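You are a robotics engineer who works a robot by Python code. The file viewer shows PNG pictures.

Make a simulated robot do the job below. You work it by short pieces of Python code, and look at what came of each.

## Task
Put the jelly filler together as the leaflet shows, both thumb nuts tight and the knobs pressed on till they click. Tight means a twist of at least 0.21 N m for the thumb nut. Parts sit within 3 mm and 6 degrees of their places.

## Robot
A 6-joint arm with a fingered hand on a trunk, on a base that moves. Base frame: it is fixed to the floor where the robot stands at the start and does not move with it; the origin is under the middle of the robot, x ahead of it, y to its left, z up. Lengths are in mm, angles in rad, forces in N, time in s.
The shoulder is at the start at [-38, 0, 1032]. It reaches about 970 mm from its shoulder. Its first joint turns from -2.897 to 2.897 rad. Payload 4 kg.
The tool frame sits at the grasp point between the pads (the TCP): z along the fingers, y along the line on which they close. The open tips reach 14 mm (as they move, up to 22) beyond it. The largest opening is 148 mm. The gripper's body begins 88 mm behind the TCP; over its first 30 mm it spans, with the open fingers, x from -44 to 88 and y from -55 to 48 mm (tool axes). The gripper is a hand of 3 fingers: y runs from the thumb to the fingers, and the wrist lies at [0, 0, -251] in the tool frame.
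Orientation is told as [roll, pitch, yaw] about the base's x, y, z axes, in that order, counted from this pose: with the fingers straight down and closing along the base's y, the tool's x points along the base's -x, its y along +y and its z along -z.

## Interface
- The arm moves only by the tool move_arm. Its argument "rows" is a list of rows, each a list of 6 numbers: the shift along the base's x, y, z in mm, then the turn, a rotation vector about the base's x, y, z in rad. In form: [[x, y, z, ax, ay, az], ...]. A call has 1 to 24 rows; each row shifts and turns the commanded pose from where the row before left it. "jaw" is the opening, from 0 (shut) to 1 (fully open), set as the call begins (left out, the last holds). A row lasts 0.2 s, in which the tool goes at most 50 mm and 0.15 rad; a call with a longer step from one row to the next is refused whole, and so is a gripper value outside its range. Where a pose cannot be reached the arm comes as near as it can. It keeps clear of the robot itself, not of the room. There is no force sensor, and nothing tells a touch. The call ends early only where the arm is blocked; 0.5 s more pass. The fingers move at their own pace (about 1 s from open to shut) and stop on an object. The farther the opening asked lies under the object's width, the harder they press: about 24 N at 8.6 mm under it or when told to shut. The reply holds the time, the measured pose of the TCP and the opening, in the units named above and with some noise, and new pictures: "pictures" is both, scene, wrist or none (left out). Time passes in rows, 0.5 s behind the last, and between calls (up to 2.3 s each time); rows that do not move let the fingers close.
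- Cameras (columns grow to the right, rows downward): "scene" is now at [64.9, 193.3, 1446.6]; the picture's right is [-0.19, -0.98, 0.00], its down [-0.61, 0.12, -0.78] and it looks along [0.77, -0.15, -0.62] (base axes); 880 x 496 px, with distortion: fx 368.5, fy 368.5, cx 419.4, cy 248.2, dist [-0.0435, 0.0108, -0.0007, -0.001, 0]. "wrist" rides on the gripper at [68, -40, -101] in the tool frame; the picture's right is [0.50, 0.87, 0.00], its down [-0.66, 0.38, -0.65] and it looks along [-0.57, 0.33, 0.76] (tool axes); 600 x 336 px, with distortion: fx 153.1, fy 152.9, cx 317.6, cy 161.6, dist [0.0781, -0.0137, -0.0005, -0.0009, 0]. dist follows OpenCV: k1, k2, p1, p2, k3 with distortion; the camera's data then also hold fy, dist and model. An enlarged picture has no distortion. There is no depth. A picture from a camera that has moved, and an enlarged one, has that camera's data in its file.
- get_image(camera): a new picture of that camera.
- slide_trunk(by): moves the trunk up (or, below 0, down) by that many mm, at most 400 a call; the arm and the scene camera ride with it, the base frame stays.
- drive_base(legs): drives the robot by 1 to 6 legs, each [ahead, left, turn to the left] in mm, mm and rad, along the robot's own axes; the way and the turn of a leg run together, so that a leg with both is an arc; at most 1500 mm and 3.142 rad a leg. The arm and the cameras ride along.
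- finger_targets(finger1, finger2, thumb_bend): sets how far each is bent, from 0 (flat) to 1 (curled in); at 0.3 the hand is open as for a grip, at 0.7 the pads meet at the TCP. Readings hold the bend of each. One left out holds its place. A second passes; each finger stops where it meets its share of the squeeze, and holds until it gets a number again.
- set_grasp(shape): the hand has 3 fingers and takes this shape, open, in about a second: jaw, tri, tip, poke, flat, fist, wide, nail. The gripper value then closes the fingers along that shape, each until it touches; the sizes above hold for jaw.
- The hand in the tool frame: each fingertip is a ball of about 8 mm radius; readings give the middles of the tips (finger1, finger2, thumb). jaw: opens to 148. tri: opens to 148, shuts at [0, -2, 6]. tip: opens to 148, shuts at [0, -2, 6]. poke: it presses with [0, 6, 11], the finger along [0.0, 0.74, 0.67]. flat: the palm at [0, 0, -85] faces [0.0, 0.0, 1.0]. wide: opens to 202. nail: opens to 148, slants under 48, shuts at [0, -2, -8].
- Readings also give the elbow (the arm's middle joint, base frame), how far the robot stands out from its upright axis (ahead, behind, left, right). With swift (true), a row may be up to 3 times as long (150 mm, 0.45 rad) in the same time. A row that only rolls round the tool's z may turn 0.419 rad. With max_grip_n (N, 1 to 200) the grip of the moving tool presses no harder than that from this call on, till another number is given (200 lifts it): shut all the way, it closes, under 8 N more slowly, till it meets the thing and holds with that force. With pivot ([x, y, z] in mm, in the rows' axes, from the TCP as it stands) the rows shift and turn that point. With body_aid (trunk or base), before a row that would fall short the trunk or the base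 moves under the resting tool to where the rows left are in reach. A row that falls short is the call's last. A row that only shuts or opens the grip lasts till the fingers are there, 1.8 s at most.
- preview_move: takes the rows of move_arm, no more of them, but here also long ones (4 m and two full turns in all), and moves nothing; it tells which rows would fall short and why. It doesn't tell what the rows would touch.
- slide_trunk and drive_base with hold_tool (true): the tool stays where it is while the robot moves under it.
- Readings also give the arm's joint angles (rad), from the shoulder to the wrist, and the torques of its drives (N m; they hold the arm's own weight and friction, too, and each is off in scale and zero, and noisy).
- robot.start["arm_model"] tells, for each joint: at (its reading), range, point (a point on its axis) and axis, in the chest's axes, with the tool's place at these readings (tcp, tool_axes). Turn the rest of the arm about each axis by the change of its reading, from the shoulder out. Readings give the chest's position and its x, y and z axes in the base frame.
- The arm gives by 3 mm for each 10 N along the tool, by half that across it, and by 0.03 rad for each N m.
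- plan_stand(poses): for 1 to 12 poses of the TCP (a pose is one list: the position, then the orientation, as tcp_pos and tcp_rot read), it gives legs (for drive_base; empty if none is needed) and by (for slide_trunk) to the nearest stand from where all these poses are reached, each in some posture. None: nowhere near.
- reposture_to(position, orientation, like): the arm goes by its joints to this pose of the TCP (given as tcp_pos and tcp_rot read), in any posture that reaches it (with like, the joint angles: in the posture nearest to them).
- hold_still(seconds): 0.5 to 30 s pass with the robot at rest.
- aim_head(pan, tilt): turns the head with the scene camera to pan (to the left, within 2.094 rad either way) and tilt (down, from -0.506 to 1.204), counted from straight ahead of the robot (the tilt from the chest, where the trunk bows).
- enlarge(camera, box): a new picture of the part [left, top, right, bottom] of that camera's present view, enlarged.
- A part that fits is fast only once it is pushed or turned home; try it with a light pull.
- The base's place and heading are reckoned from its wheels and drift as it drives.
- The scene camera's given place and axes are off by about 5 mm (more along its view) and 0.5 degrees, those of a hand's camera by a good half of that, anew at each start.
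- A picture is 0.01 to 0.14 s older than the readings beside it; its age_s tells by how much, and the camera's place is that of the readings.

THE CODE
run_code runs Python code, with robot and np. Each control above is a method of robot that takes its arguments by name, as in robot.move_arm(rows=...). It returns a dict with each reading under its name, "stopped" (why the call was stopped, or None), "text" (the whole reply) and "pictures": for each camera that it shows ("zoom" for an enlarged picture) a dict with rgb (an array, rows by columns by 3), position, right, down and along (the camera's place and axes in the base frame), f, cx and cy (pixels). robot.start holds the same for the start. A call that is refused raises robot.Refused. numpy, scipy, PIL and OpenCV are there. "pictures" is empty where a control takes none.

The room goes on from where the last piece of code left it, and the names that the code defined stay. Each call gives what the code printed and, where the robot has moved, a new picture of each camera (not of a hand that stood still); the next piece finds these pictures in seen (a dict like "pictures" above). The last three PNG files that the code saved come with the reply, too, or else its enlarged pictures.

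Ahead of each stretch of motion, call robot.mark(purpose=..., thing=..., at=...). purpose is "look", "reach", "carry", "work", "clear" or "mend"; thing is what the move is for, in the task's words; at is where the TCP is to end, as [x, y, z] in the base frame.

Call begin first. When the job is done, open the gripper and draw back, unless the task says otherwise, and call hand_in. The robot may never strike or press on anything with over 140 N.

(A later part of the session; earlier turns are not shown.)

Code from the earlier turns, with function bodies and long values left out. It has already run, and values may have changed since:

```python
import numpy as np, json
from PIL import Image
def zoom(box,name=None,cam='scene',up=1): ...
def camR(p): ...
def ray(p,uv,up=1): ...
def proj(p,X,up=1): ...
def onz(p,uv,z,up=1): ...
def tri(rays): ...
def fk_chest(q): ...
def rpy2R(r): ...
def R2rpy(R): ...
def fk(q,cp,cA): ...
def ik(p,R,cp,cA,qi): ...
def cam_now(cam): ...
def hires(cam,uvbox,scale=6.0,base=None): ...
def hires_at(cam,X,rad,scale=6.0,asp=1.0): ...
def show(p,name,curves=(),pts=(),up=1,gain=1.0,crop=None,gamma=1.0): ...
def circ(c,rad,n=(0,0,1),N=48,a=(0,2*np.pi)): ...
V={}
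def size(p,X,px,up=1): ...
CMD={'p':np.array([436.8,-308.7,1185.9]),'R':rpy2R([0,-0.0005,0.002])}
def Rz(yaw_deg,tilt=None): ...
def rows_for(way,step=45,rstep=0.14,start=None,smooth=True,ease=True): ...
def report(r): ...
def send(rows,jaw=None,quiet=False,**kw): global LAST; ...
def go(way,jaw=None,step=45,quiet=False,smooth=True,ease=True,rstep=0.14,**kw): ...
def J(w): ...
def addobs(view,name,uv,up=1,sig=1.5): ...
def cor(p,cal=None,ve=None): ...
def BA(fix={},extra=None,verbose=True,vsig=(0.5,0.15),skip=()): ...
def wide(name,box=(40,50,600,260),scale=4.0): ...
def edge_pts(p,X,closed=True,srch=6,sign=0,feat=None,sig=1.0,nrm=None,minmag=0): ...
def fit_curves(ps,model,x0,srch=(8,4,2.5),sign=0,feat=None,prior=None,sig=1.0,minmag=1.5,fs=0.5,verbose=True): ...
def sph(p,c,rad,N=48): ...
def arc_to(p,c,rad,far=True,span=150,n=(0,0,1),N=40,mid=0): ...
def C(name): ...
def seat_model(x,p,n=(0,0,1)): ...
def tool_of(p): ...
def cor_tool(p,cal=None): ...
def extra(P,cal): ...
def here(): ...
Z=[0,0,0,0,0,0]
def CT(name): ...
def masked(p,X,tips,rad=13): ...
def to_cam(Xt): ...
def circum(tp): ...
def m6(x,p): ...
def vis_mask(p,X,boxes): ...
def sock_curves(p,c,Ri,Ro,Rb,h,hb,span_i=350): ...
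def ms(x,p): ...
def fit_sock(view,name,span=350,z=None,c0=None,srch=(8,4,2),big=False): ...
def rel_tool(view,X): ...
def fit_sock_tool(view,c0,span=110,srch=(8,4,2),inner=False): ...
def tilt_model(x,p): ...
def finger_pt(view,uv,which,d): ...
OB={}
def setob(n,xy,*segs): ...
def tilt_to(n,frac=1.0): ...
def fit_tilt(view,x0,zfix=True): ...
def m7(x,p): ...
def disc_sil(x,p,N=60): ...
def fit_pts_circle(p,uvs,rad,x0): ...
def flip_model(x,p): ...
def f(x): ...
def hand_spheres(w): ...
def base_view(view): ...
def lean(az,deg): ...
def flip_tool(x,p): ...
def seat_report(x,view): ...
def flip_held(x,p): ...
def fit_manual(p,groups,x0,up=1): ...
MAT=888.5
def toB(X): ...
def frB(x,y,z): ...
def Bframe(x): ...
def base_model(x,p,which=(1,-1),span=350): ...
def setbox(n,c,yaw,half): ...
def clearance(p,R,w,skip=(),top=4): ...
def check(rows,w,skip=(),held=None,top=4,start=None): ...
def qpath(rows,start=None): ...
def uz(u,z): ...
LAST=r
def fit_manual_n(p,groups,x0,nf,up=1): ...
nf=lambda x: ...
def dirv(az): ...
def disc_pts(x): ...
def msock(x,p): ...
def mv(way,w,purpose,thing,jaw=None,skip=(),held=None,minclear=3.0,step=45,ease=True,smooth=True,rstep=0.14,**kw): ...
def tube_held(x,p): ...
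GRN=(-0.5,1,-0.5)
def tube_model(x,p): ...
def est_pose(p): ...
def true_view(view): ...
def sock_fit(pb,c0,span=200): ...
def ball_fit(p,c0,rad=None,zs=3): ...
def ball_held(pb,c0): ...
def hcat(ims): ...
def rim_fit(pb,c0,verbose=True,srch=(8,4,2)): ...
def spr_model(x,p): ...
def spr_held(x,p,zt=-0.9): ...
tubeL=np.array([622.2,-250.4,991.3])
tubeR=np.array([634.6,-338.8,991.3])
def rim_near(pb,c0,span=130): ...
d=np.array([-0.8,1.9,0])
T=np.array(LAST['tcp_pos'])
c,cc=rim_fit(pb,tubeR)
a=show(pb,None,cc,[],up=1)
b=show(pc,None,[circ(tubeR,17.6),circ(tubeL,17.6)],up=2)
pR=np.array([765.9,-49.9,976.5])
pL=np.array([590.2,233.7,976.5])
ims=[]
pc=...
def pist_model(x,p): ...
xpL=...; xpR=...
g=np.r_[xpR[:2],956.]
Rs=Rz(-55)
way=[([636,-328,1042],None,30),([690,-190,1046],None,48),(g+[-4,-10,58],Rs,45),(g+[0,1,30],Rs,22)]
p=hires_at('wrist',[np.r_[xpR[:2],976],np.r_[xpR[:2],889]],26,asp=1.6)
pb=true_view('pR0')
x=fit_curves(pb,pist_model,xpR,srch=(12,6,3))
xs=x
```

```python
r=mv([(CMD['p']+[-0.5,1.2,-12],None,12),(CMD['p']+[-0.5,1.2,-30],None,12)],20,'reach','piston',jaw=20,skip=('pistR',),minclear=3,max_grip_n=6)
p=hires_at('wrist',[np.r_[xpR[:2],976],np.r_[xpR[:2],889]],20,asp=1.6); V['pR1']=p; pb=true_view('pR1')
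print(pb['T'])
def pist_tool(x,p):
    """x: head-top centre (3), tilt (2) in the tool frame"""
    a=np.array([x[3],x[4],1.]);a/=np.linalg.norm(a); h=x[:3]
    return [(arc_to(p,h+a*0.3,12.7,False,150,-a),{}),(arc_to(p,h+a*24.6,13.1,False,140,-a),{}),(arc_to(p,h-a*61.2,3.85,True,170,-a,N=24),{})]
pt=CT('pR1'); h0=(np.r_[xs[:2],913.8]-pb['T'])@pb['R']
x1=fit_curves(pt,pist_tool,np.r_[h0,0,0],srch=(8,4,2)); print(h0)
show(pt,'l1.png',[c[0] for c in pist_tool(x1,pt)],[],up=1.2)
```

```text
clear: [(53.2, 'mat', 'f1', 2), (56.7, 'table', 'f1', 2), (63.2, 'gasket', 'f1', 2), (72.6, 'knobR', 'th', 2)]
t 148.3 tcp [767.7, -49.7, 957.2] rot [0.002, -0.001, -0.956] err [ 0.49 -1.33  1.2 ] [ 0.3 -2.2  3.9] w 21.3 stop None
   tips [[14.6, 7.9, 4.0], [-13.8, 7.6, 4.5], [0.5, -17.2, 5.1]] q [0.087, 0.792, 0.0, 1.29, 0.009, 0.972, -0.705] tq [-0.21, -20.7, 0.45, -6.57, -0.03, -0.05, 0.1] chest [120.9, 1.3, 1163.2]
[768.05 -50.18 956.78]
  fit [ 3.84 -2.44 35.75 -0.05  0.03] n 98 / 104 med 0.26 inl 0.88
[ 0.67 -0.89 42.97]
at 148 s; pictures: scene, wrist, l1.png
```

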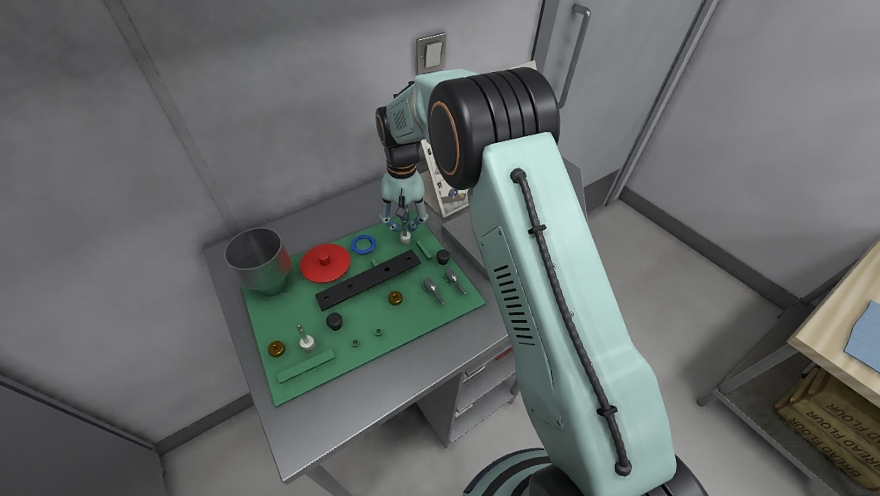

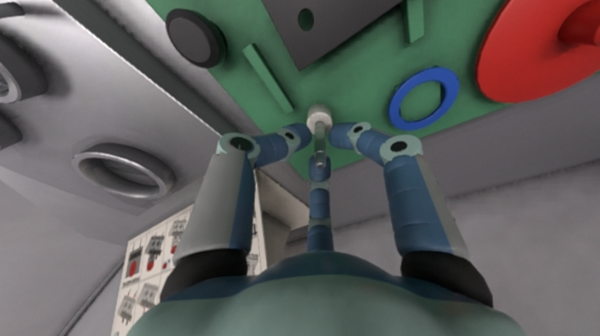

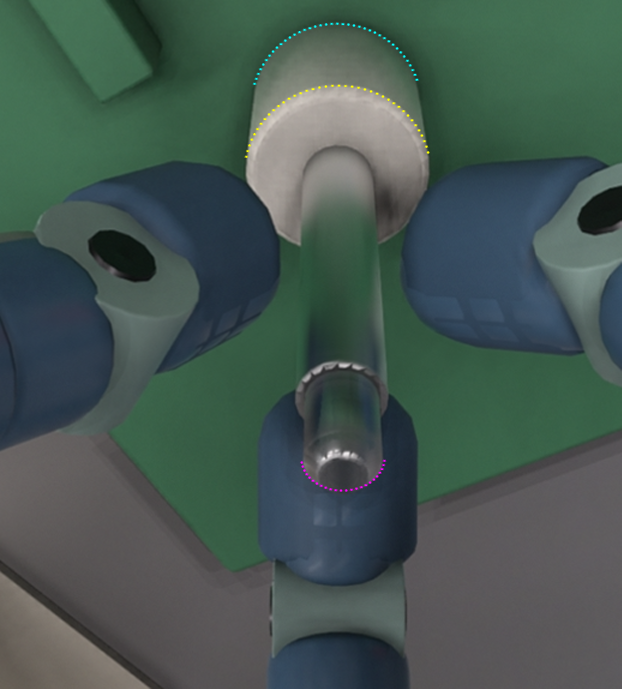

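```python
def pist_cal(y,p):
    h=np.r_[y[:2],h0[2]]; a=np.array([0,0,1.])@pb['R']*-1
    return [(arc_to(p,h+a*y[4],y[2],False,150,-a),{}),(arc_to(p,h+a*24.6,y[2],False,140,-a),{}),(arc_to(p,h-a*y[5],y[3],True,170,-a,N=24),{})]
yc=fit_curves(pt,pist_cal,[0.7,-0.9,13.1,3.8,0.5,61.2],srch=(8,4,2))
def pist_tool(x,p,zh=43.0):
    a=np.array([x[2],x[3],1.]);a/=np.linalg.norm(a); h=np.r_[x[:2],zh]
    return [(arc_to(p,h+a*yc[4],yc[2],False,150,-a),{}),(arc_to(p,h+a*24.6,yc[2],False,140,-a),{}),(arc_to(p,h-a*yc[5],yc[3],True,170,-a,N=24),{})]
r=send([Z],jaw=J(1),pictures='none',max_grip_n=7); print(circum(LAST['fingertips']))
OB.pop('pistR',None)
r=mv([(CMD['p']+[0,0,10],None,8),(CMD['p']+[0,-2,70],None,28)],10,'carry','piston',skip=('mat',),minclear=3)
cc_=circum(LAST['fingertips']); print(cc_)
T=np.array(LAST['tcp_pos'])
p=hires_at('wrist',[T+[0,0,20],T-[0,0,68]],20,asp=1.6); V['pR2']=p; pt=CT('pR2')
zh=43.0-0.5
xh=fit_curves(pt,lambda x,p:pist_tool(x,p,zh),np.r_[yc[:2],0,0],srch=(12,6,3,2)); print('bottom',xh[:2]+25*xh[2:],'grip',xh[:2]-37.5*xh[2:])
a=show(pt,None,[c[0] for c in pist_tool(xh,pt,zh)],[],up=1.1)
pb=true_view('pR2'); ah=np.r_[xh[2:],1]; H=pb['T']+pb['R']@np.r_[xh[:2],zh]; A_=pb['R']@ah
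p=hires_at('scene',[T+[0,0,20],T-[0,0,68]],30); V['pR2s']=p; pc=C('pR2s'); b=show(pc,None,[circ(H,13.1,A_),circ(H+A_*25,13.1,A_),circ(H-A_*62,3.8,A_)],up=2.2)
Image.fromarray(hcat([a,b])).save('l1.png')
```

```text
fit [ 0.52 -0.4  13.19  3.95  1.78 60.86] n 101 / 104 med 0.21 inl 0.93
t 149.4 tcp [767.7, -49.7, 956.8] rot [0.002, -0.001, -0.958] err [ 0.49 -1.33  0.8 ] [ 0.3 -2.2  1.9] w 6.7 stop None
   tips [[8.6, 4.8, 6.7], [-9.8, 5.8, 5.1], [0.1, -9.7, 5.2]] q [0.087, 0.792, 0.0, 1.29, 0.009, 0.97, -0.705] tq [0.06, -20.68, 0.68, -7.01, -0.05, -0.05, 0.04] chest [121.0, 1.3, 1163.2]
(array([-0.86,  0.6 ]), np.float64(10.345621935215396))
clear: [(57.7, 'table', 'f1', 0), (67.1, 'gasket', 'f1', 0), (77.4, 'knobR', 'th', 0), (94.7, 'plate', 'th', 0)]
t 150.8 tcp [768.8, -50.6, 1026.4] rot [0.002, -0.001, -0.958] err [ 1.59 -0.23  0.4 ] [ 0.3 -2.2  1.9] w 6.1 stop None
   tips [[8.6, 4.8, 6.7], [-10.0, 6.2, 6.2], [0.1, -10.3, 6.0]] q [0.089, 0.709, 0.0, 1.236, 0.009, 1.11, -0.705] tq [-0.31, -19.83, 0.59, -7.45, -0.07, 0.08, 0.08] chest [120.8, 1.3, 1163.2]
(array([-1.09,  0.31]), np.float64(10.679069426318485))
  fit [-0.78  0.21  0.03 -0.01] n 96 / 104 med 0.32 inl 0.94
bottom [-0.03 -0.06] grip [-1.91  0.61]
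at 151 s; pictures: scene, wrist, l1.png
```

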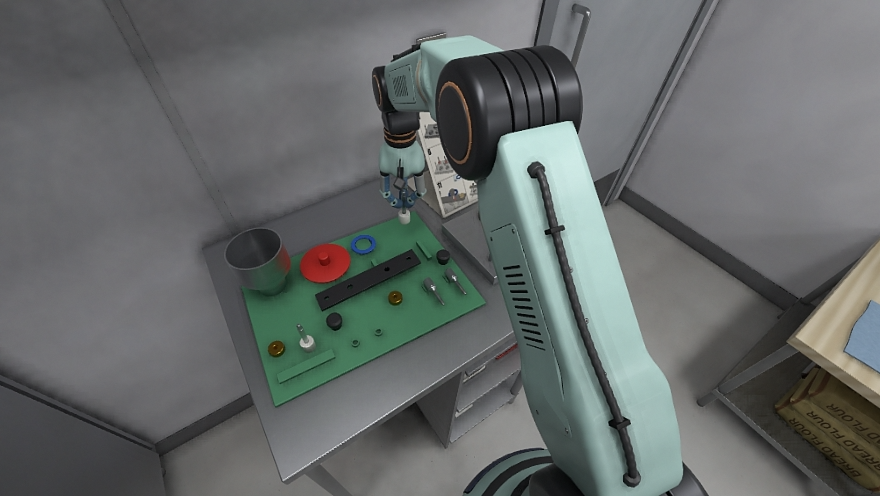

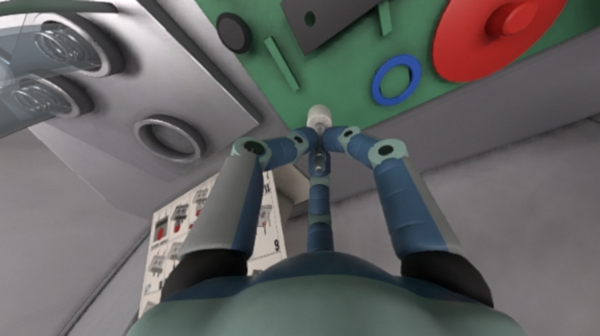

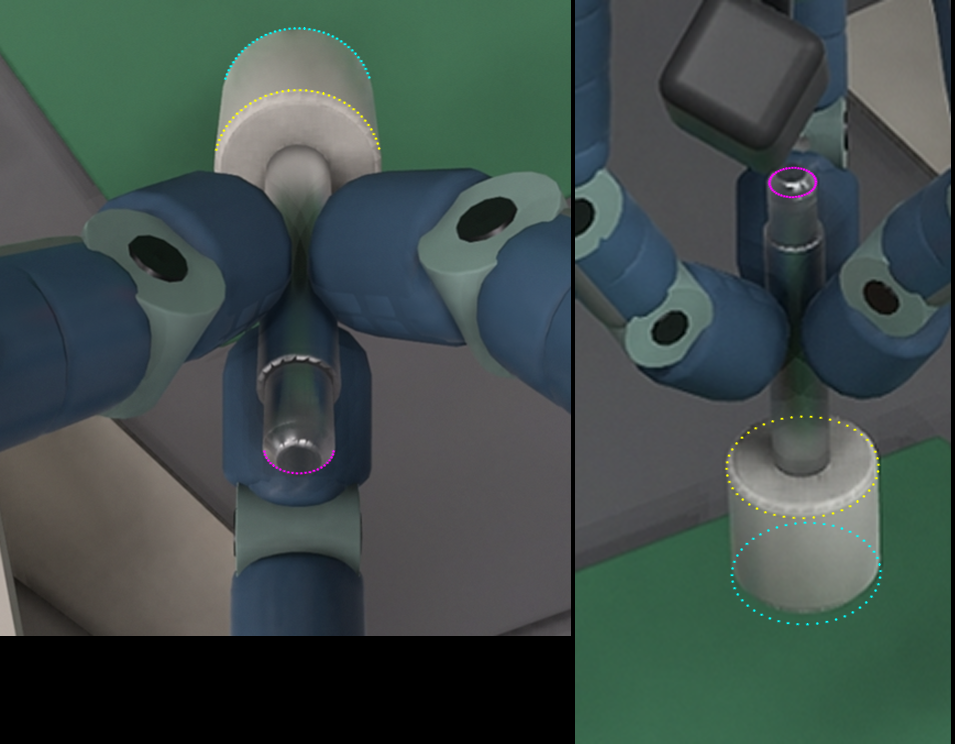

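```python
bot_t=np.array([0,0,67.0]); tubeR=np.array([634.6,-338.6,991.3])
tg=tubeR+[0,0,5]-Rs@bot_t+[-0.5,1.8,0]
way=[([745,-105,1065],None,35),(tg+[16,28,20],None,48),(tg+[1,1,9],None,22),(tg,None,10)]
r=mv(way,10,'carry','piston',held=(13.5,68),skip=('tubeR',),minclear=3)
def pist_look(tag,tube,x0,zh):
    T=np.array(LAST['tcp_pos'])
    p=hires_at('wrist',[T+[0,0,20],T-[0,0,75]],24,asp=1.3); V[tag]=p; pt=CT(tag); pb=true_view(tag)
    x=fit_curves(pt,lambda x,p:pist_tool(x,p,zh),x0,srch=(4,3,2))
    ah=np.r_[x[2:],1]; H=pb['T']+pb['R']@np.r_[x[:2],zh]; A_=pb['R']@ah; Bt=H+A_*24.5
    c,cc=rim_near(pb,tube,span=150)
    print('T',pb['T'],'head bottom',Bt,'tube',c,'tube-head',c-Bt)
    a=show(pb,None,cc+[circ(Bt,13.1,A_)],[],up=1.1)
    p=hires_at('scene',[T-[0,0,40],tube],30); V[tag+'s']=p; pc=C(tag+'s')
    c2,cc2=rim_near(pc,tube,span=170)
    def m(y,p): return [(arc_to(p,np.r_[y[:2],Bt[2]+1.2],13.15,False,160),{}),(arc_to(p,np.r_[y[:2],Bt[2]+1.2]-A_*22.3,13.15,False,200),{})]
    y=fit_curves(pc,m,Bt[:2],srch=(5,3,2)); print('scene: tube',c2,'head',y,'tube-head',c2[:2]-y)
    b=show(pc,None,cc2+[k[0] for k in m(y,pc)],up=2.8)
    Image.fromarray(hcat([a,b])).save('l1.png'); return x
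xh=pist_look('pR3',tubeR,xh,zh)
```

```text
clear: [(19.1, 'tubeL', 'held', 6), (39.4, 'rodR', 'held', 10), (59.6, 'knobR', 'held', 1), (61.0, 'rodL', 'held', 5)]
t 153.4 tcp [635.7, -338.8, 1063.6] rot [0.002, -0.001, -0.956] err [ 1.6 -2.   0.3] [ 0.3 -2.2  3.9] w 6.6 stop None
   tips [[8.6, 4.8, 6.7], [-9.2, 6.6, 5.6], [0.2, -10.0, 6.7]] q [0.632, 0.604, 0.0, 1.342, 0.058, 1.124, -1.269] tq [0.28, -18.96, 0.67, -7.16, -0.16, -0.04, 0.1] chest [120.9, 1.3, 1163.2]
  fit [-1.11  0.7   0.01 -0.01] n 96 / 104 med 0.29 inl 0.95
  fit [ 635.05 -337.37] n 60 / 80 med 0.78 inl 0.68
T [ 634.42 -339.3  1063.66] head bottom [ 635.44 -339.69  996.66] tube [ 635.05 -337.37  991.3 ] tube-head [-0.39  2.32 -5.36]
  fit [ 635.43 -339.26] n 75 / 80 med 0.42 inl 0.93
  fit [ 635.89 -343.02] n 72 / 80 med 0.34 inl 0.83
scene: tube [ 635.43 -339.26  991.3 ] head [ 635.89 -343.02] tube-head [-0.46  3.76]
at 153 s; pictures: scene, wrist, l1.png
```

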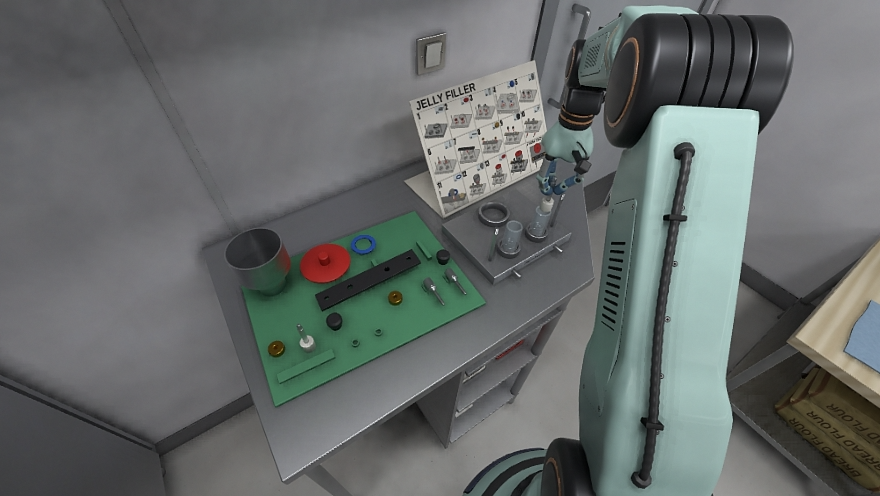

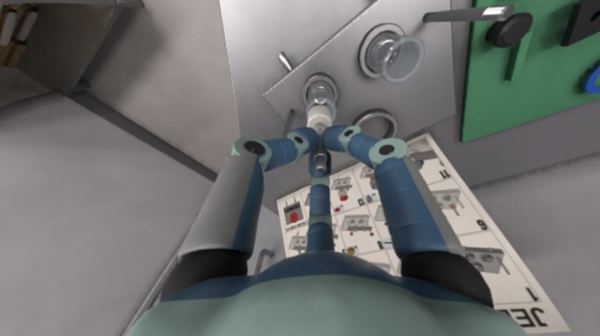

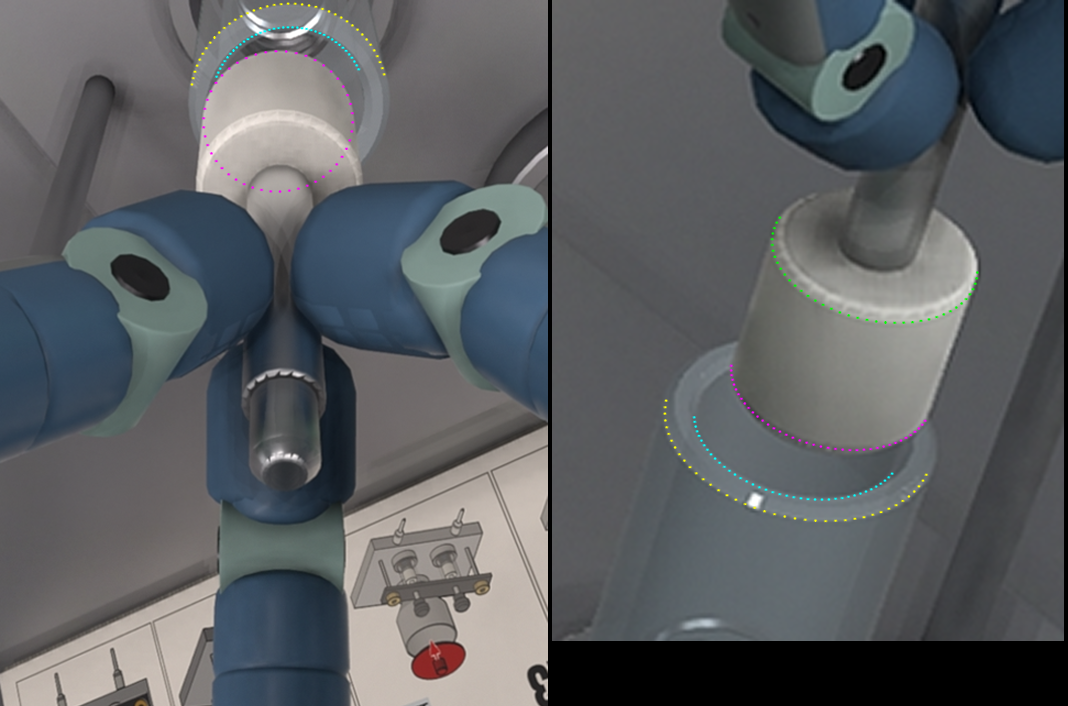

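```python
r=mv([(CMD['p']+[0.2,1.4,-3.5],None,6)],10,'carry','piston',skip=('tubeR',),minclear=3,smooth=False,ease=False)
zh=41.5
xh=pist_look('pR4',tubeR,xh,zh)
```

```text
clear: [(51.6, 'rodR', 'f2', 0), (73.2, 'tubeL', 'f1', 0), (108.4, 'rodL', 'f1', 0), (115.5, 'sockR', 'f1', 0)]
t 153.8 tcp [635.3, -338.9, 1060.6] rot [0.002, -0.001, -0.956] err [ 1.  -3.5  0.8] [ 0.3 -2.2  3.9] w 6.6 stop None
   tips [[8.6, 4.8, 6.7], [-9.2, 6.6, 5.6], [0.2, -10.0, 6.7]] q [0.628, 0.606, 0.0, 1.347, 0.058, 1.119, -1.264] tq [0.72, -19.16, 0.59, -7.15, -0.12, -0.02, 0.11] chest [121.0, 1.3, 1163.2]
  fit [-0.64  0.39  0.01 -0.01] n 97 / 104 med 0.18 inl 0.94
  fit [ 634.62 -338.08] n 56 / 80 med 0.75 inl 0.59
T [ 635.19 -338.07 1060.77] head bottom [ 635.78 -338.3   994.77] tube [ 634.62 -338.08  991.3 ] tube-head [-1.15  0.22 -3.47]
  fit [ 635.66 -339.25] n 75 / 80 med 0.47 inl 0.92
  fit [ 636.7  -340.56] n 73 / 80 med 0.46 inl 0.74
scene: tube [ 635.66 -339.25  991.3 ] head [ 636.7  -340.56] tube-head [-1.04  1.32]
at 154 s; pictures: scene, wrist, l1.png
```

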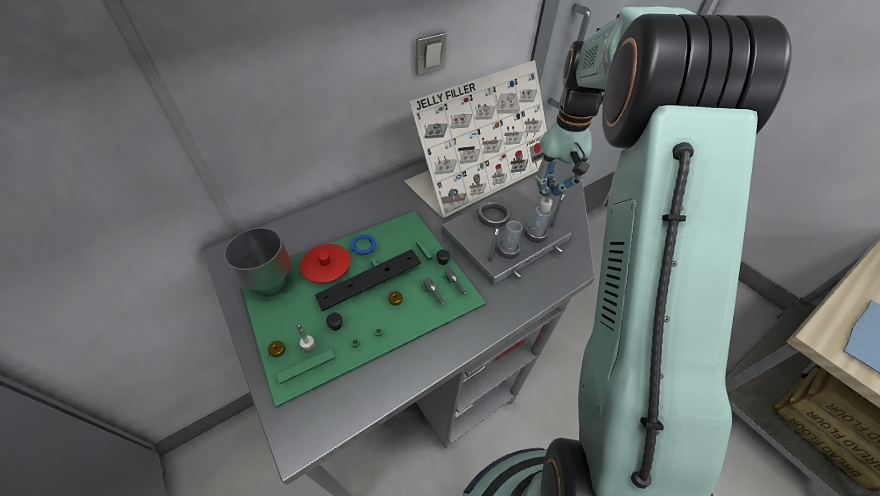

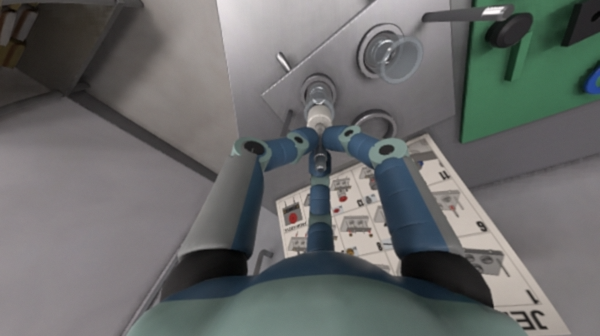

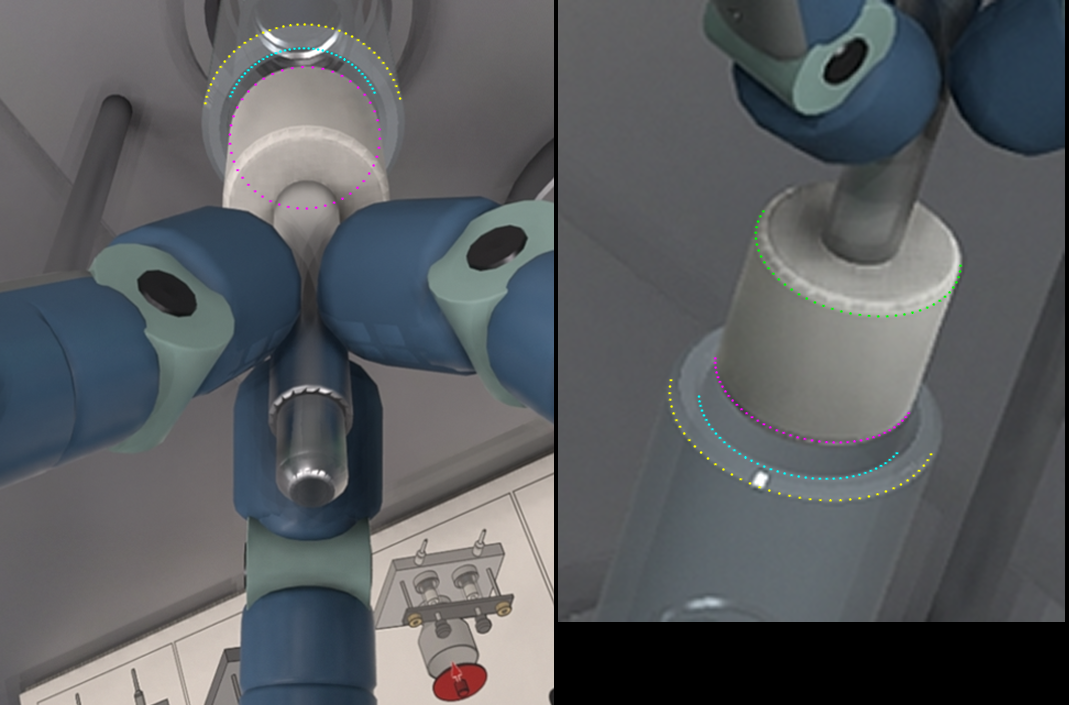

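```python
r=mv([(CMD['p']+[-0.7,0.2,-3],None,4),(CMD['p']+[-0.7,0.2,-16],None,5)],10,'carry','piston',skip=('tubeR',),minclear=3,smooth=False,ease=False)
xh=pist_look('pR5',tubeR,xh,zh)
```

```text
clear: [(43.3, 'rodR', 'f2', 3), (61.0, 'tubeL', 'f1', 3), (99.5, 'sockR', 'f1', 3), (99.8, 'rodL', 'f1', 3)]
t 155.1 tcp [635.4, -336.5, 1045.5] rot [0.002, -0.001, -0.956] err [ 1.8 -1.3  1.7] [ 0.3 -2.2  3.9] w 6.6 stop None
   tips [[8.6, 4.8, 6.7], [-9.2, 6.6, 5.6], [0.2, -10.0, 6.7]] q [0.627, 0.62, 0.0, 1.372, 0.058, 1.079, -1.265] tq [0.67, -18.9, 0.64, -7.0, -0.06, -0.03, 0.1] chest [120.9, 1.3, 1163.2]
  fit [-1.44  0.29 -0.01 -0.01] n 83 / 104 med 0.25 inl 0.89
  fit [ 635.21 -337.4 ] n 64 / 80 med 0.83 inl 0.58
T [ 634.55 -337.04 1044.95] head bottom [ 635.76 -338.41  978.96] tube [ 635.21 -337.4   991.3 ] tube-head [-0.56  1.01 12.34]
  fit [ 635.23 -338.97] n 70 / 80 med 0.45 inl 0.8
  fit [ 635.06 -339.92] n 62 / 80 med 0.25 inl 0.81
scene: tube [ 635.23 -338.97  991.3 ] head [ 635.06 -339.92] tube-head [0.17 0.95]
at 156 s; pictures: scene, wrist, l1.png
```

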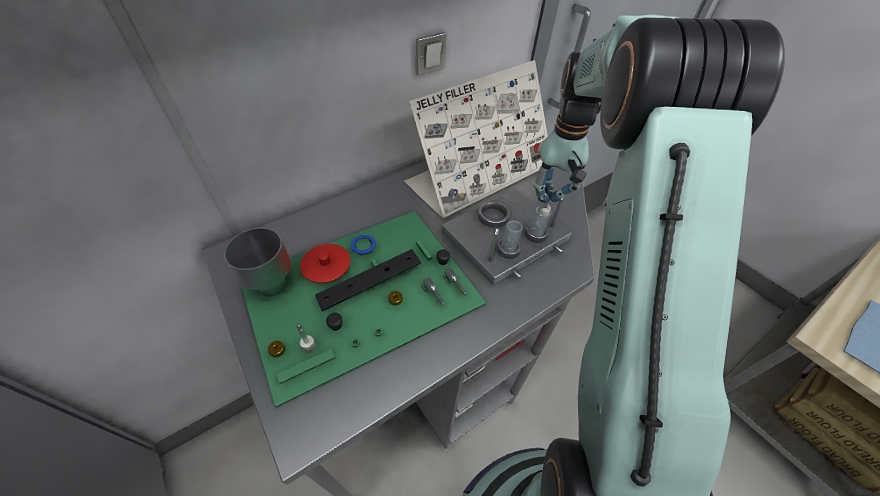

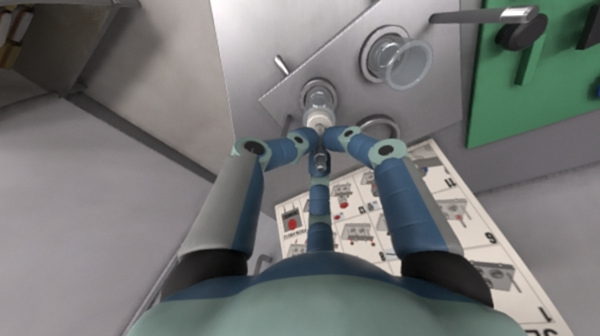

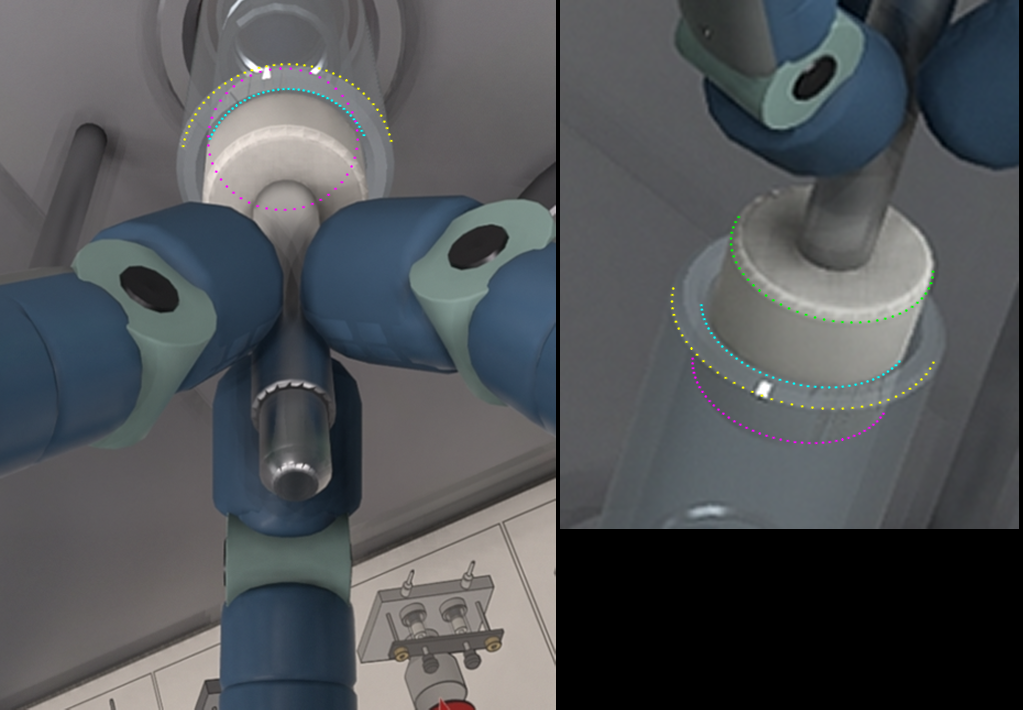

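```python
r=mv([(CMD['p']+[0,-0.7,-31],None,9)],10,'carry','piston',skip=('tubeR',),minclear=3)
robot.mark(purpose='clear',thing='piston',at=list(map(float,CMD['p'])))
r=send([Z],jaw=J(30),pictures='none')
p=hires_at('scene',[tubeR+[0,0,45],tubeR-[0,0,70],tubeL,tubeL-[0,0,70]],32); V['pR6s']=p; pc=C('pR6s'); b=show(pc,None,[circ(tubeR,17.6),circ(np.r_[tubeR[:2],1034],3.8),circ(np.r_[tubeR[:2],946],13)],up=2)
p=hires_at('wrist',[tubeR+[0,0,45],tubeR-[0,0,70]],24,asp=1.3); V['pR6']=p; pb=true_view('pR6'); a=show(pb,None,[circ(tubeR,17.6),circ(np.r_[tubeR[:2],1033],3.9),circ(np.r_[tubeR[:2],971],13)],up=1)
Image.fromarray(hcat([a,b])).save('l1.png')
```

```text
clear: [(34.1, 'rodR', 'f2', 4), (39.0, 'tubeL', 'f1', 4), (68.5, 'sockR', 'f1', 4), (80.3, 'sockL', 'f1', 4)]
t 156.9 tcp [634.6, -337.4, 1013.0] rot [0.002, 0.001, -0.956] err [ 1.  -1.5  0.2] [ 2.  -1.1  3.9] w 6.5 stop None
   tips [[8.6, 4.8, 6.7], [-10.6, 4.4, 5.3], [0.2, -10.0, 6.7]] q [0.623, 0.66, 0.0, 1.4, 0.061, 1.012, -1.267] tq [0.96, -20.02, 0.39, -7.04, -0.06, -0.06, 0.02] chest [121.0, 1.3, 1163.2]
t 158.0 tcp [633.4, -337.1, 1013.1] rot [0.002, -0.001, -0.958] err [-0.2 -1.2  0.3] [ 0.3 -2.2  1.9] w 28.9 stop None
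   tips [[20.0, 12.1, 6.5], [-20.3, 10.7, 6.1], [0.2, -22.2, 6.0]] q [0.625, 0.658, 0.0, 1.4, 0.059, 1.012, -1.267] tq [0.55, -19.3, 0.54, -6.84, -0.03, -0.01, 0.07] chest [120.9, 1.3, 1163.2]
at 158 s; pictures: scene, wrist, l1.png
```

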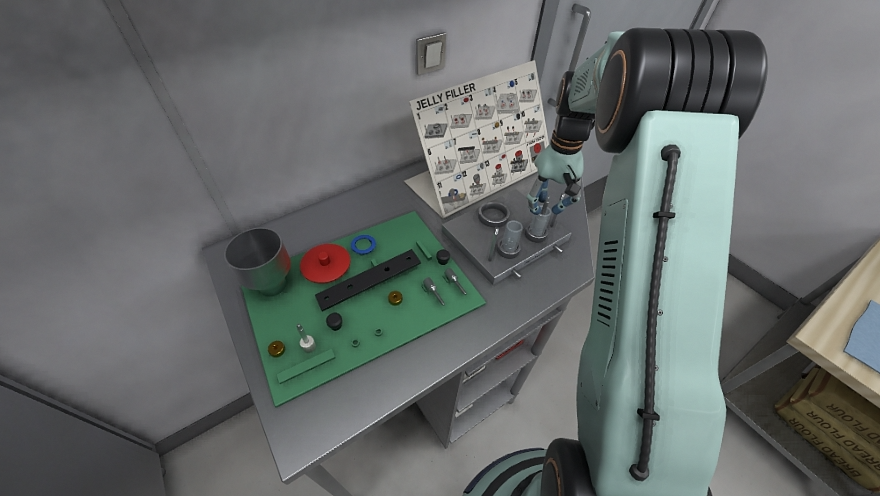

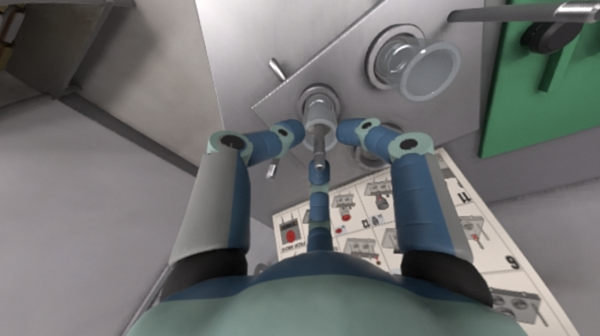

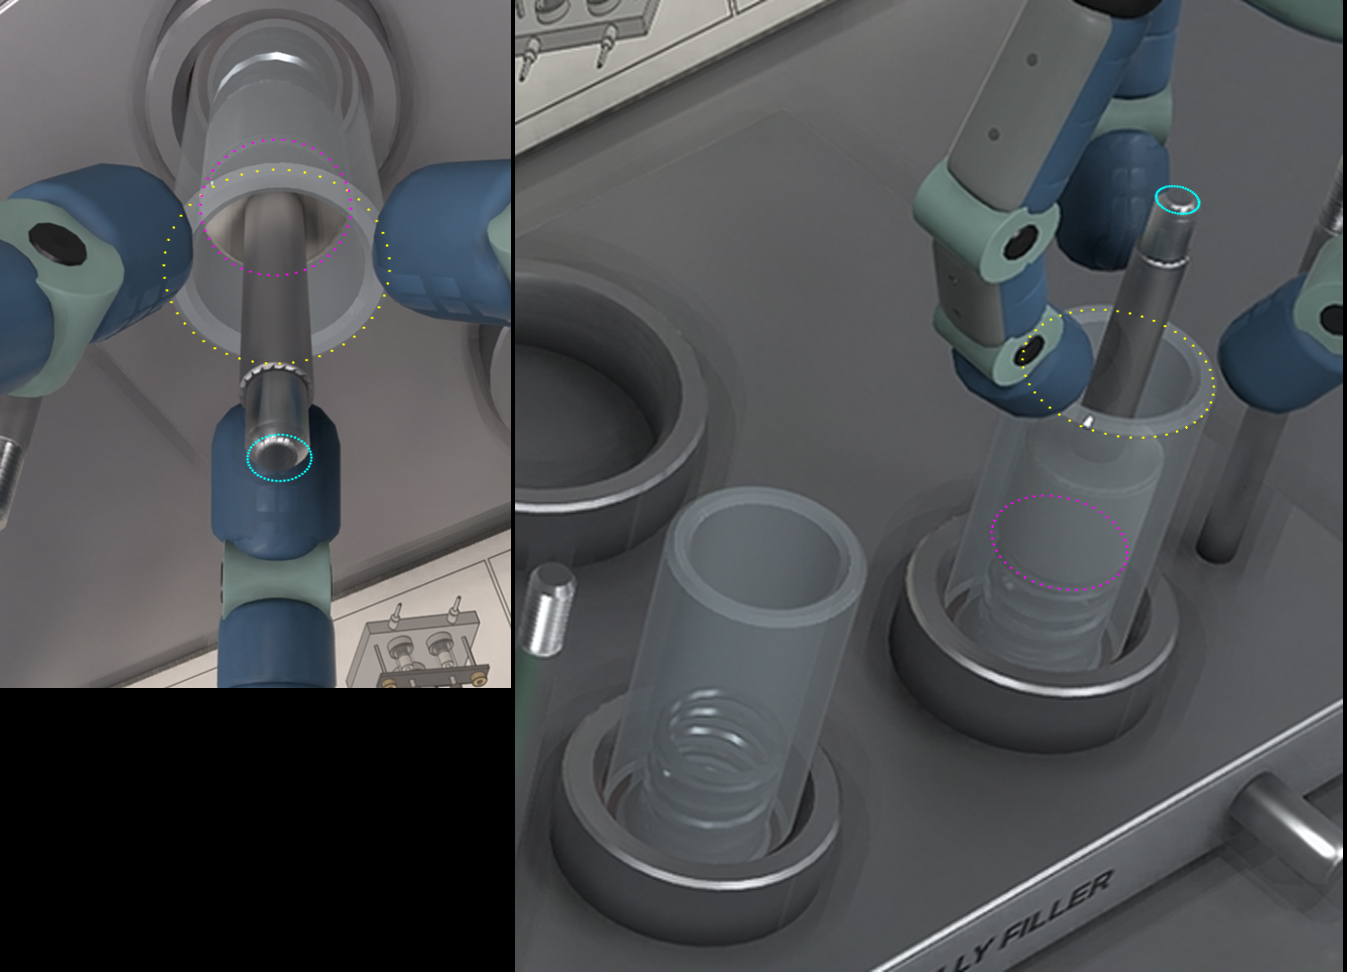

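```python
setob('prodR',tubeR,(5,960,1034))
g=np.r_[xpL[:2],956.]; Rs=Rz(-5)
way=[(CMD['p']+[0,0,42],None,25),([622,-240,1062],None,45),([594,190,1022],Rs,48),(g+[-0.6,-2,50],Rs,30),(g+[-0.6,1,30],Rs,20)]
r=mv(way,30,'reach','piston',jaw=30,skip=(),minclear=3)
p=hires_at('wrist',[np.r_[xpL[:2],976],np.r_[xpL[:2],889]],26,asp=1.6); V['pL0']=p; pb=true_view('pL0')
print(pb['T'])
x=fit_curves(pb,pist_model,xpL,srch=(12,6,3)); xs=x; print(x[:2]-pb['T'][:2])
show(pb,'l1.png',[c[0] for c in pist_model(x,pb)],[],up=1.2)
```

```text
clear: [(6.7, 'prodR', 'f2', 1), (9.3, 'pistL', 'th', 16), (10.6, 'tubeR', 'f2', 0), (27.3, 'rodL', 'th', 5)]
t 161.8 tcp [588.7, 232.2, 985.4] rot [0.0, -0.002, -0.089] err [-0.83 -2.87 -0.6 ] [-0.2 -2.  -1.7] w 28.9 stop None
   tips [[20.0, 12.1, 6.5], [-20.6, 12.0, 5.5], [0.2, -22.2, 6.0]] q [-0.49, 0.476, 0.0, 1.822, -0.059, 0.766, -0.949] tq [-0.74, -16.51, 0.65, -6.0, 0.03, -0.03, 0.04] chest [121.0, 1.3, 1163.2]
[589.59 232.56 985.65]
  fit [590.81 233.4  913.17  13.19 975.44] n 120 / 136 med 0.14 inl 0.98
[1.22 0.84]
at 162 s; pictures: scene, wrist, l1.png
```

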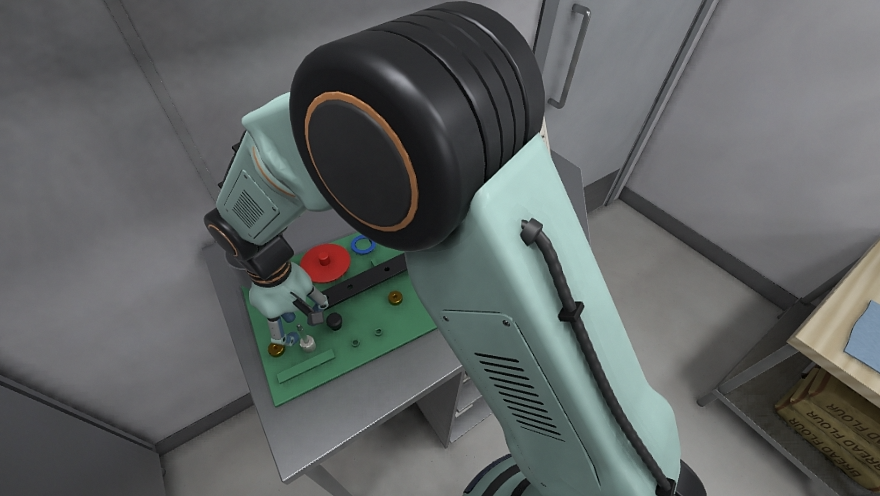

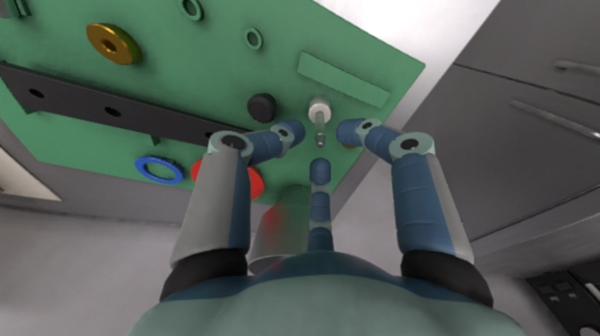

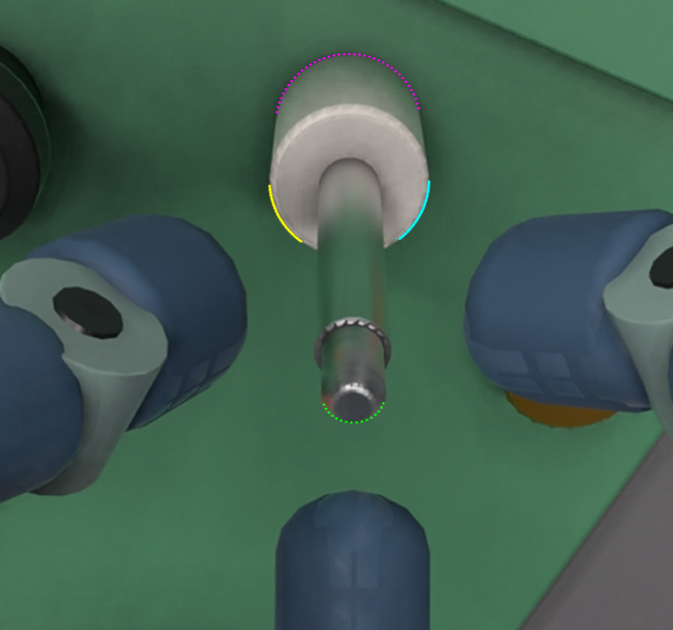

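```python
r=mv([(CMD['p']+[0.6,0.7,-12],None,12),(CMD['p']+[0.6,0.7,-29.5],None,12)],20,'reach','piston',jaw=20,skip=('pistL',),minclear=3,max_grip_n=7)
p=hires_at('wrist',[np.r_[xpL[:2],976],np.r_[xpL[:2],889]],20,asp=1.6); V['pL1']=p; pb=true_view('pL1'); pt=CT('pL1')
h0=(np.r_[xs[:2],913.8]-pb['T'])@pb['R']; print(pb['T'],h0)
x1=fit_curves(pt,lambda x,p:pist_tool(x,p,h0[2]),np.r_[h0[:2],0,0],srch=(8,4,2))
a=show(pt,None,[c[0] for c in pist_tool(x1,pt,h0[2])],[],up=1)
assert np.linalg.norm(x1[:2])<3
r=send([Z],jaw=J(1),pictures='none',max_grip_n=7); print(circum(LAST['fingertips']))
OB.pop('pistL',None)
r=mv([(CMD['p']+[0,0,10],None,8),(CMD['p']+[0,-6,60],None,28)],10,'carry','piston',skip=('mat',),minclear=3)
cc_=circum(LAST['fingertips']); print(cc_)
T=np.array(LAST['tcp_pos'])
p=hires_at('wrist',[T+[0,0,20],T-[0,0,68]],20,asp=1.6); V['pL2']=p; pt=CT('pL2')
zh=h0[2]-1.5
xh=fit_curves(pt,lambda x,p:pist_tool(x,p,zh),x1,srch=(12,6,3,2)); print('bottom',xh[:2]+25*xh[2:],'grip',xh[:2]-37.5*xh[2:])
b=show(pt,None,[c[0] for c in pist_tool(xh,pt,zh)],[],up=1.)
Image.fromarray(hcat([a,b])).save('l1.png')
```

```text
clear: [(41.5, 'knobL', 'th', 2), (49.5, 'nutL', 'f2', 2), (53.7, 'mat', 'f1', 2), (57.2, 'table', 'f1', 2)]
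t 162.7 tcp [591.1, 234.2, 956.0] rot [0.0, -0.002, -0.089] err [ 0.97 -1.57 -0.5 ] [-0.2 -2.  -1.7] w 20.5 stop None
   tips [[15.6, 9.1, 5.8], [-15.6, 9.5, 6.1], [-0.6, -17.0, 6.1]] q [-0.489, 0.531, 0.0, 1.833, -0.063, 0.702, -0.946] tq [-1.01, -16.86, 0.56, -5.51, -0.11, -0.05, 0.1] chest [121.0, 1.4, 1163.2]
[590.49 233.73 955.62] [-0.28 -0.3  41.82]
  fit [-0.62  0.05 -0.    0.  ] n 101 / 104 med 0.25 inl 0.94
t 163.8 tcp [591.1, 234.3, 956.3] rot [0.002, -0.002, -0.089] err [ 0.97 -1.47 -0.2 ] [ 1.8 -2.2 -1.7] w 5.3 stop None
   tips [[9.4, 5.1, 6.2], [-9.6, 5.2, 7.0], [0.1, -11.5, 5.2]] q [-0.489, 0.531, 0.0, 1.833, -0.063, 0.7, -0.946] tq [-1.09, -16.37, 0.69, -5.91, -0.08, -0.1, 0.07] chest [120.9, 1.4, 1163.2]
(array([-0.13, -0.47]), np.float64(11.036116776569703))
clear: [(45.1, 'knobL', 'th', 0), (51.7, 'nutL', 'f2', 0), (58.1, 'table', 'f1', 0), (77.1, 'hopper', 'f2', 0)]
t 165.3 tcp [590.1, 227.7, 1014.2] rot [0.002, -0.002, -0.089] err [-0.03 -2.07 -2.3 ] [ 1.8 -2.2 -1.7] w 5.4 stop None
   tips [[9.4, 5.1, 6.2], [-9.6, 5.2, 7.0], [0.1, -11.5, 5.2]] q [-0.482, 0.422, 0.0, 1.81, -0.054, 0.831, -0.963] tq [-1.21, -16.08, 0.46, -6.68, -0.11, 0.08, 0.11] chest [120.9, 1.3, 1163.2]
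(array([-0.13, -0.47]), np.float64(11.036116776569703))
  fit [ 0.93 -0.28 -0.01  0.  ] n 101 / 104 med 0.3 inl 0.91
bottom [ 0.75 -0.24] grip [ 1.2  -0.33]
at 165 s; pictures: scene, wrist, l1.png
```

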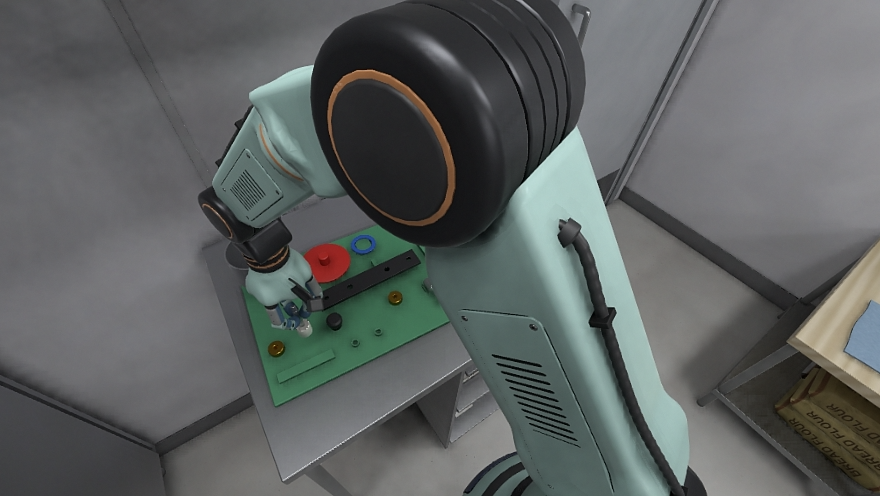

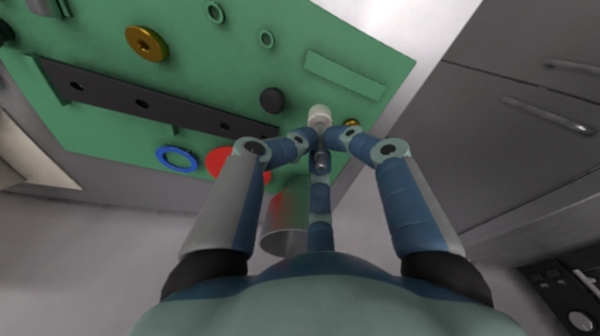

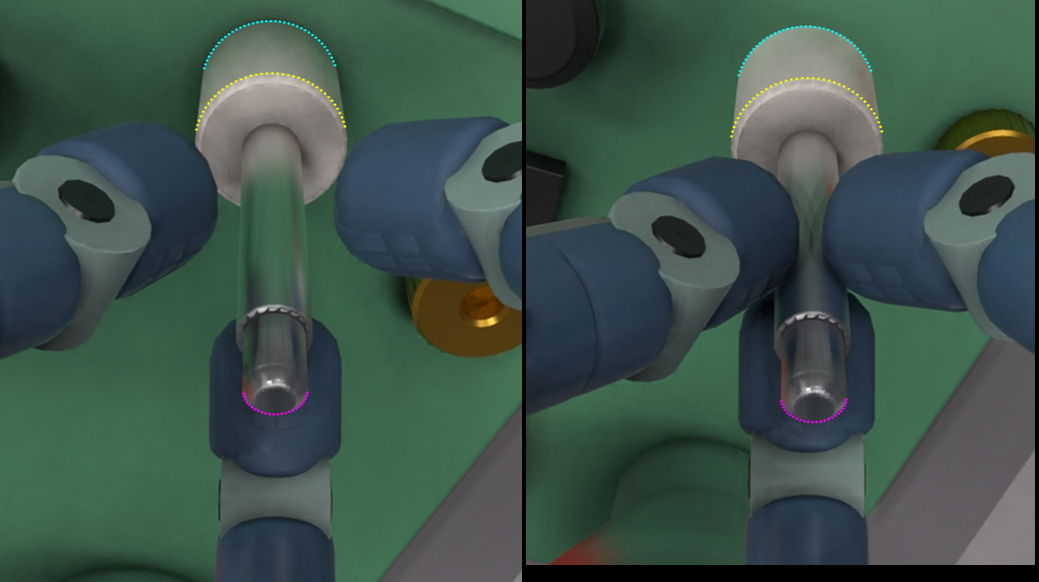

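```python
zh=41.3; bot_t=np.array([0.2,0.1,66.0]); tubeL=np.array([622.1,-250.4,991.3])
tg=tubeL+[0,0,4]-Rs@bot_t+[-0.7,1.8,0]
way=[([594,150,1055],None,40),([614,-170,1098],None,48),(tg+[0,14,32],None,35),(tg+[0,1,12],None,20),(tg,None,10)]
r=mv(way,10,'carry','piston',held=(13.5,67),skip=('tubeL',),minclear=3)
xh=pist_look('pL3',tubeL,xh,zh)
```

```text
clear: [(8.8, 'rodL', 'held', 11), (35.5, 'knobL', 'held', 0), (48.5, 'nutL', 'held', 0), (58.4, 'ringA', 'held', 0)]
t 168.8 tcp [621.6, -250.4, 1063.7] rot [-0.002, 0.0, -0.087] err [ 0.01 -1.68  2.4 ] [-2.   0.2  0.3] w 5.7 stop None
   tips [[9.5, 4.7, 5.7], [-9.6, 5.2, 7.0], [0.1, -11.5, 5.2]] q [0.508, 0.45, 0.0, 1.607, 0.047, 1.009, -2.012] tq [0.19, -16.47, 0.6, -6.72, -0.12, -0.08, 0.13] chest [120.9, 1.3, 1163.2]
  fit [1.09 0.11 0.02 0.02] n 92 / 104 med 0.15 inl 0.95
  fit [ 621.81 -249.06] n 53 / 80 med 0.26 inl 0.83
T [ 620.83 -250.75 1062.81] head bottom [ 619.39 -250.26  997.01] tube [ 621.81 -249.06  991.3 ] tube-head [ 2.42  1.2  -5.71]
  fit [ 622.48 -250.22] n 74 / 80 med 0.39 inl 0.93
  fit [ 618.87 -251.19] n 78 / 80 med 0.33 inl 0.83
scene: tube [ 622.48 -250.22  991.3 ] head [ 618.87 -251.19] tube-head [3.6  0.97]
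at 169 s; pictures: scene, wrist, l1.png
```

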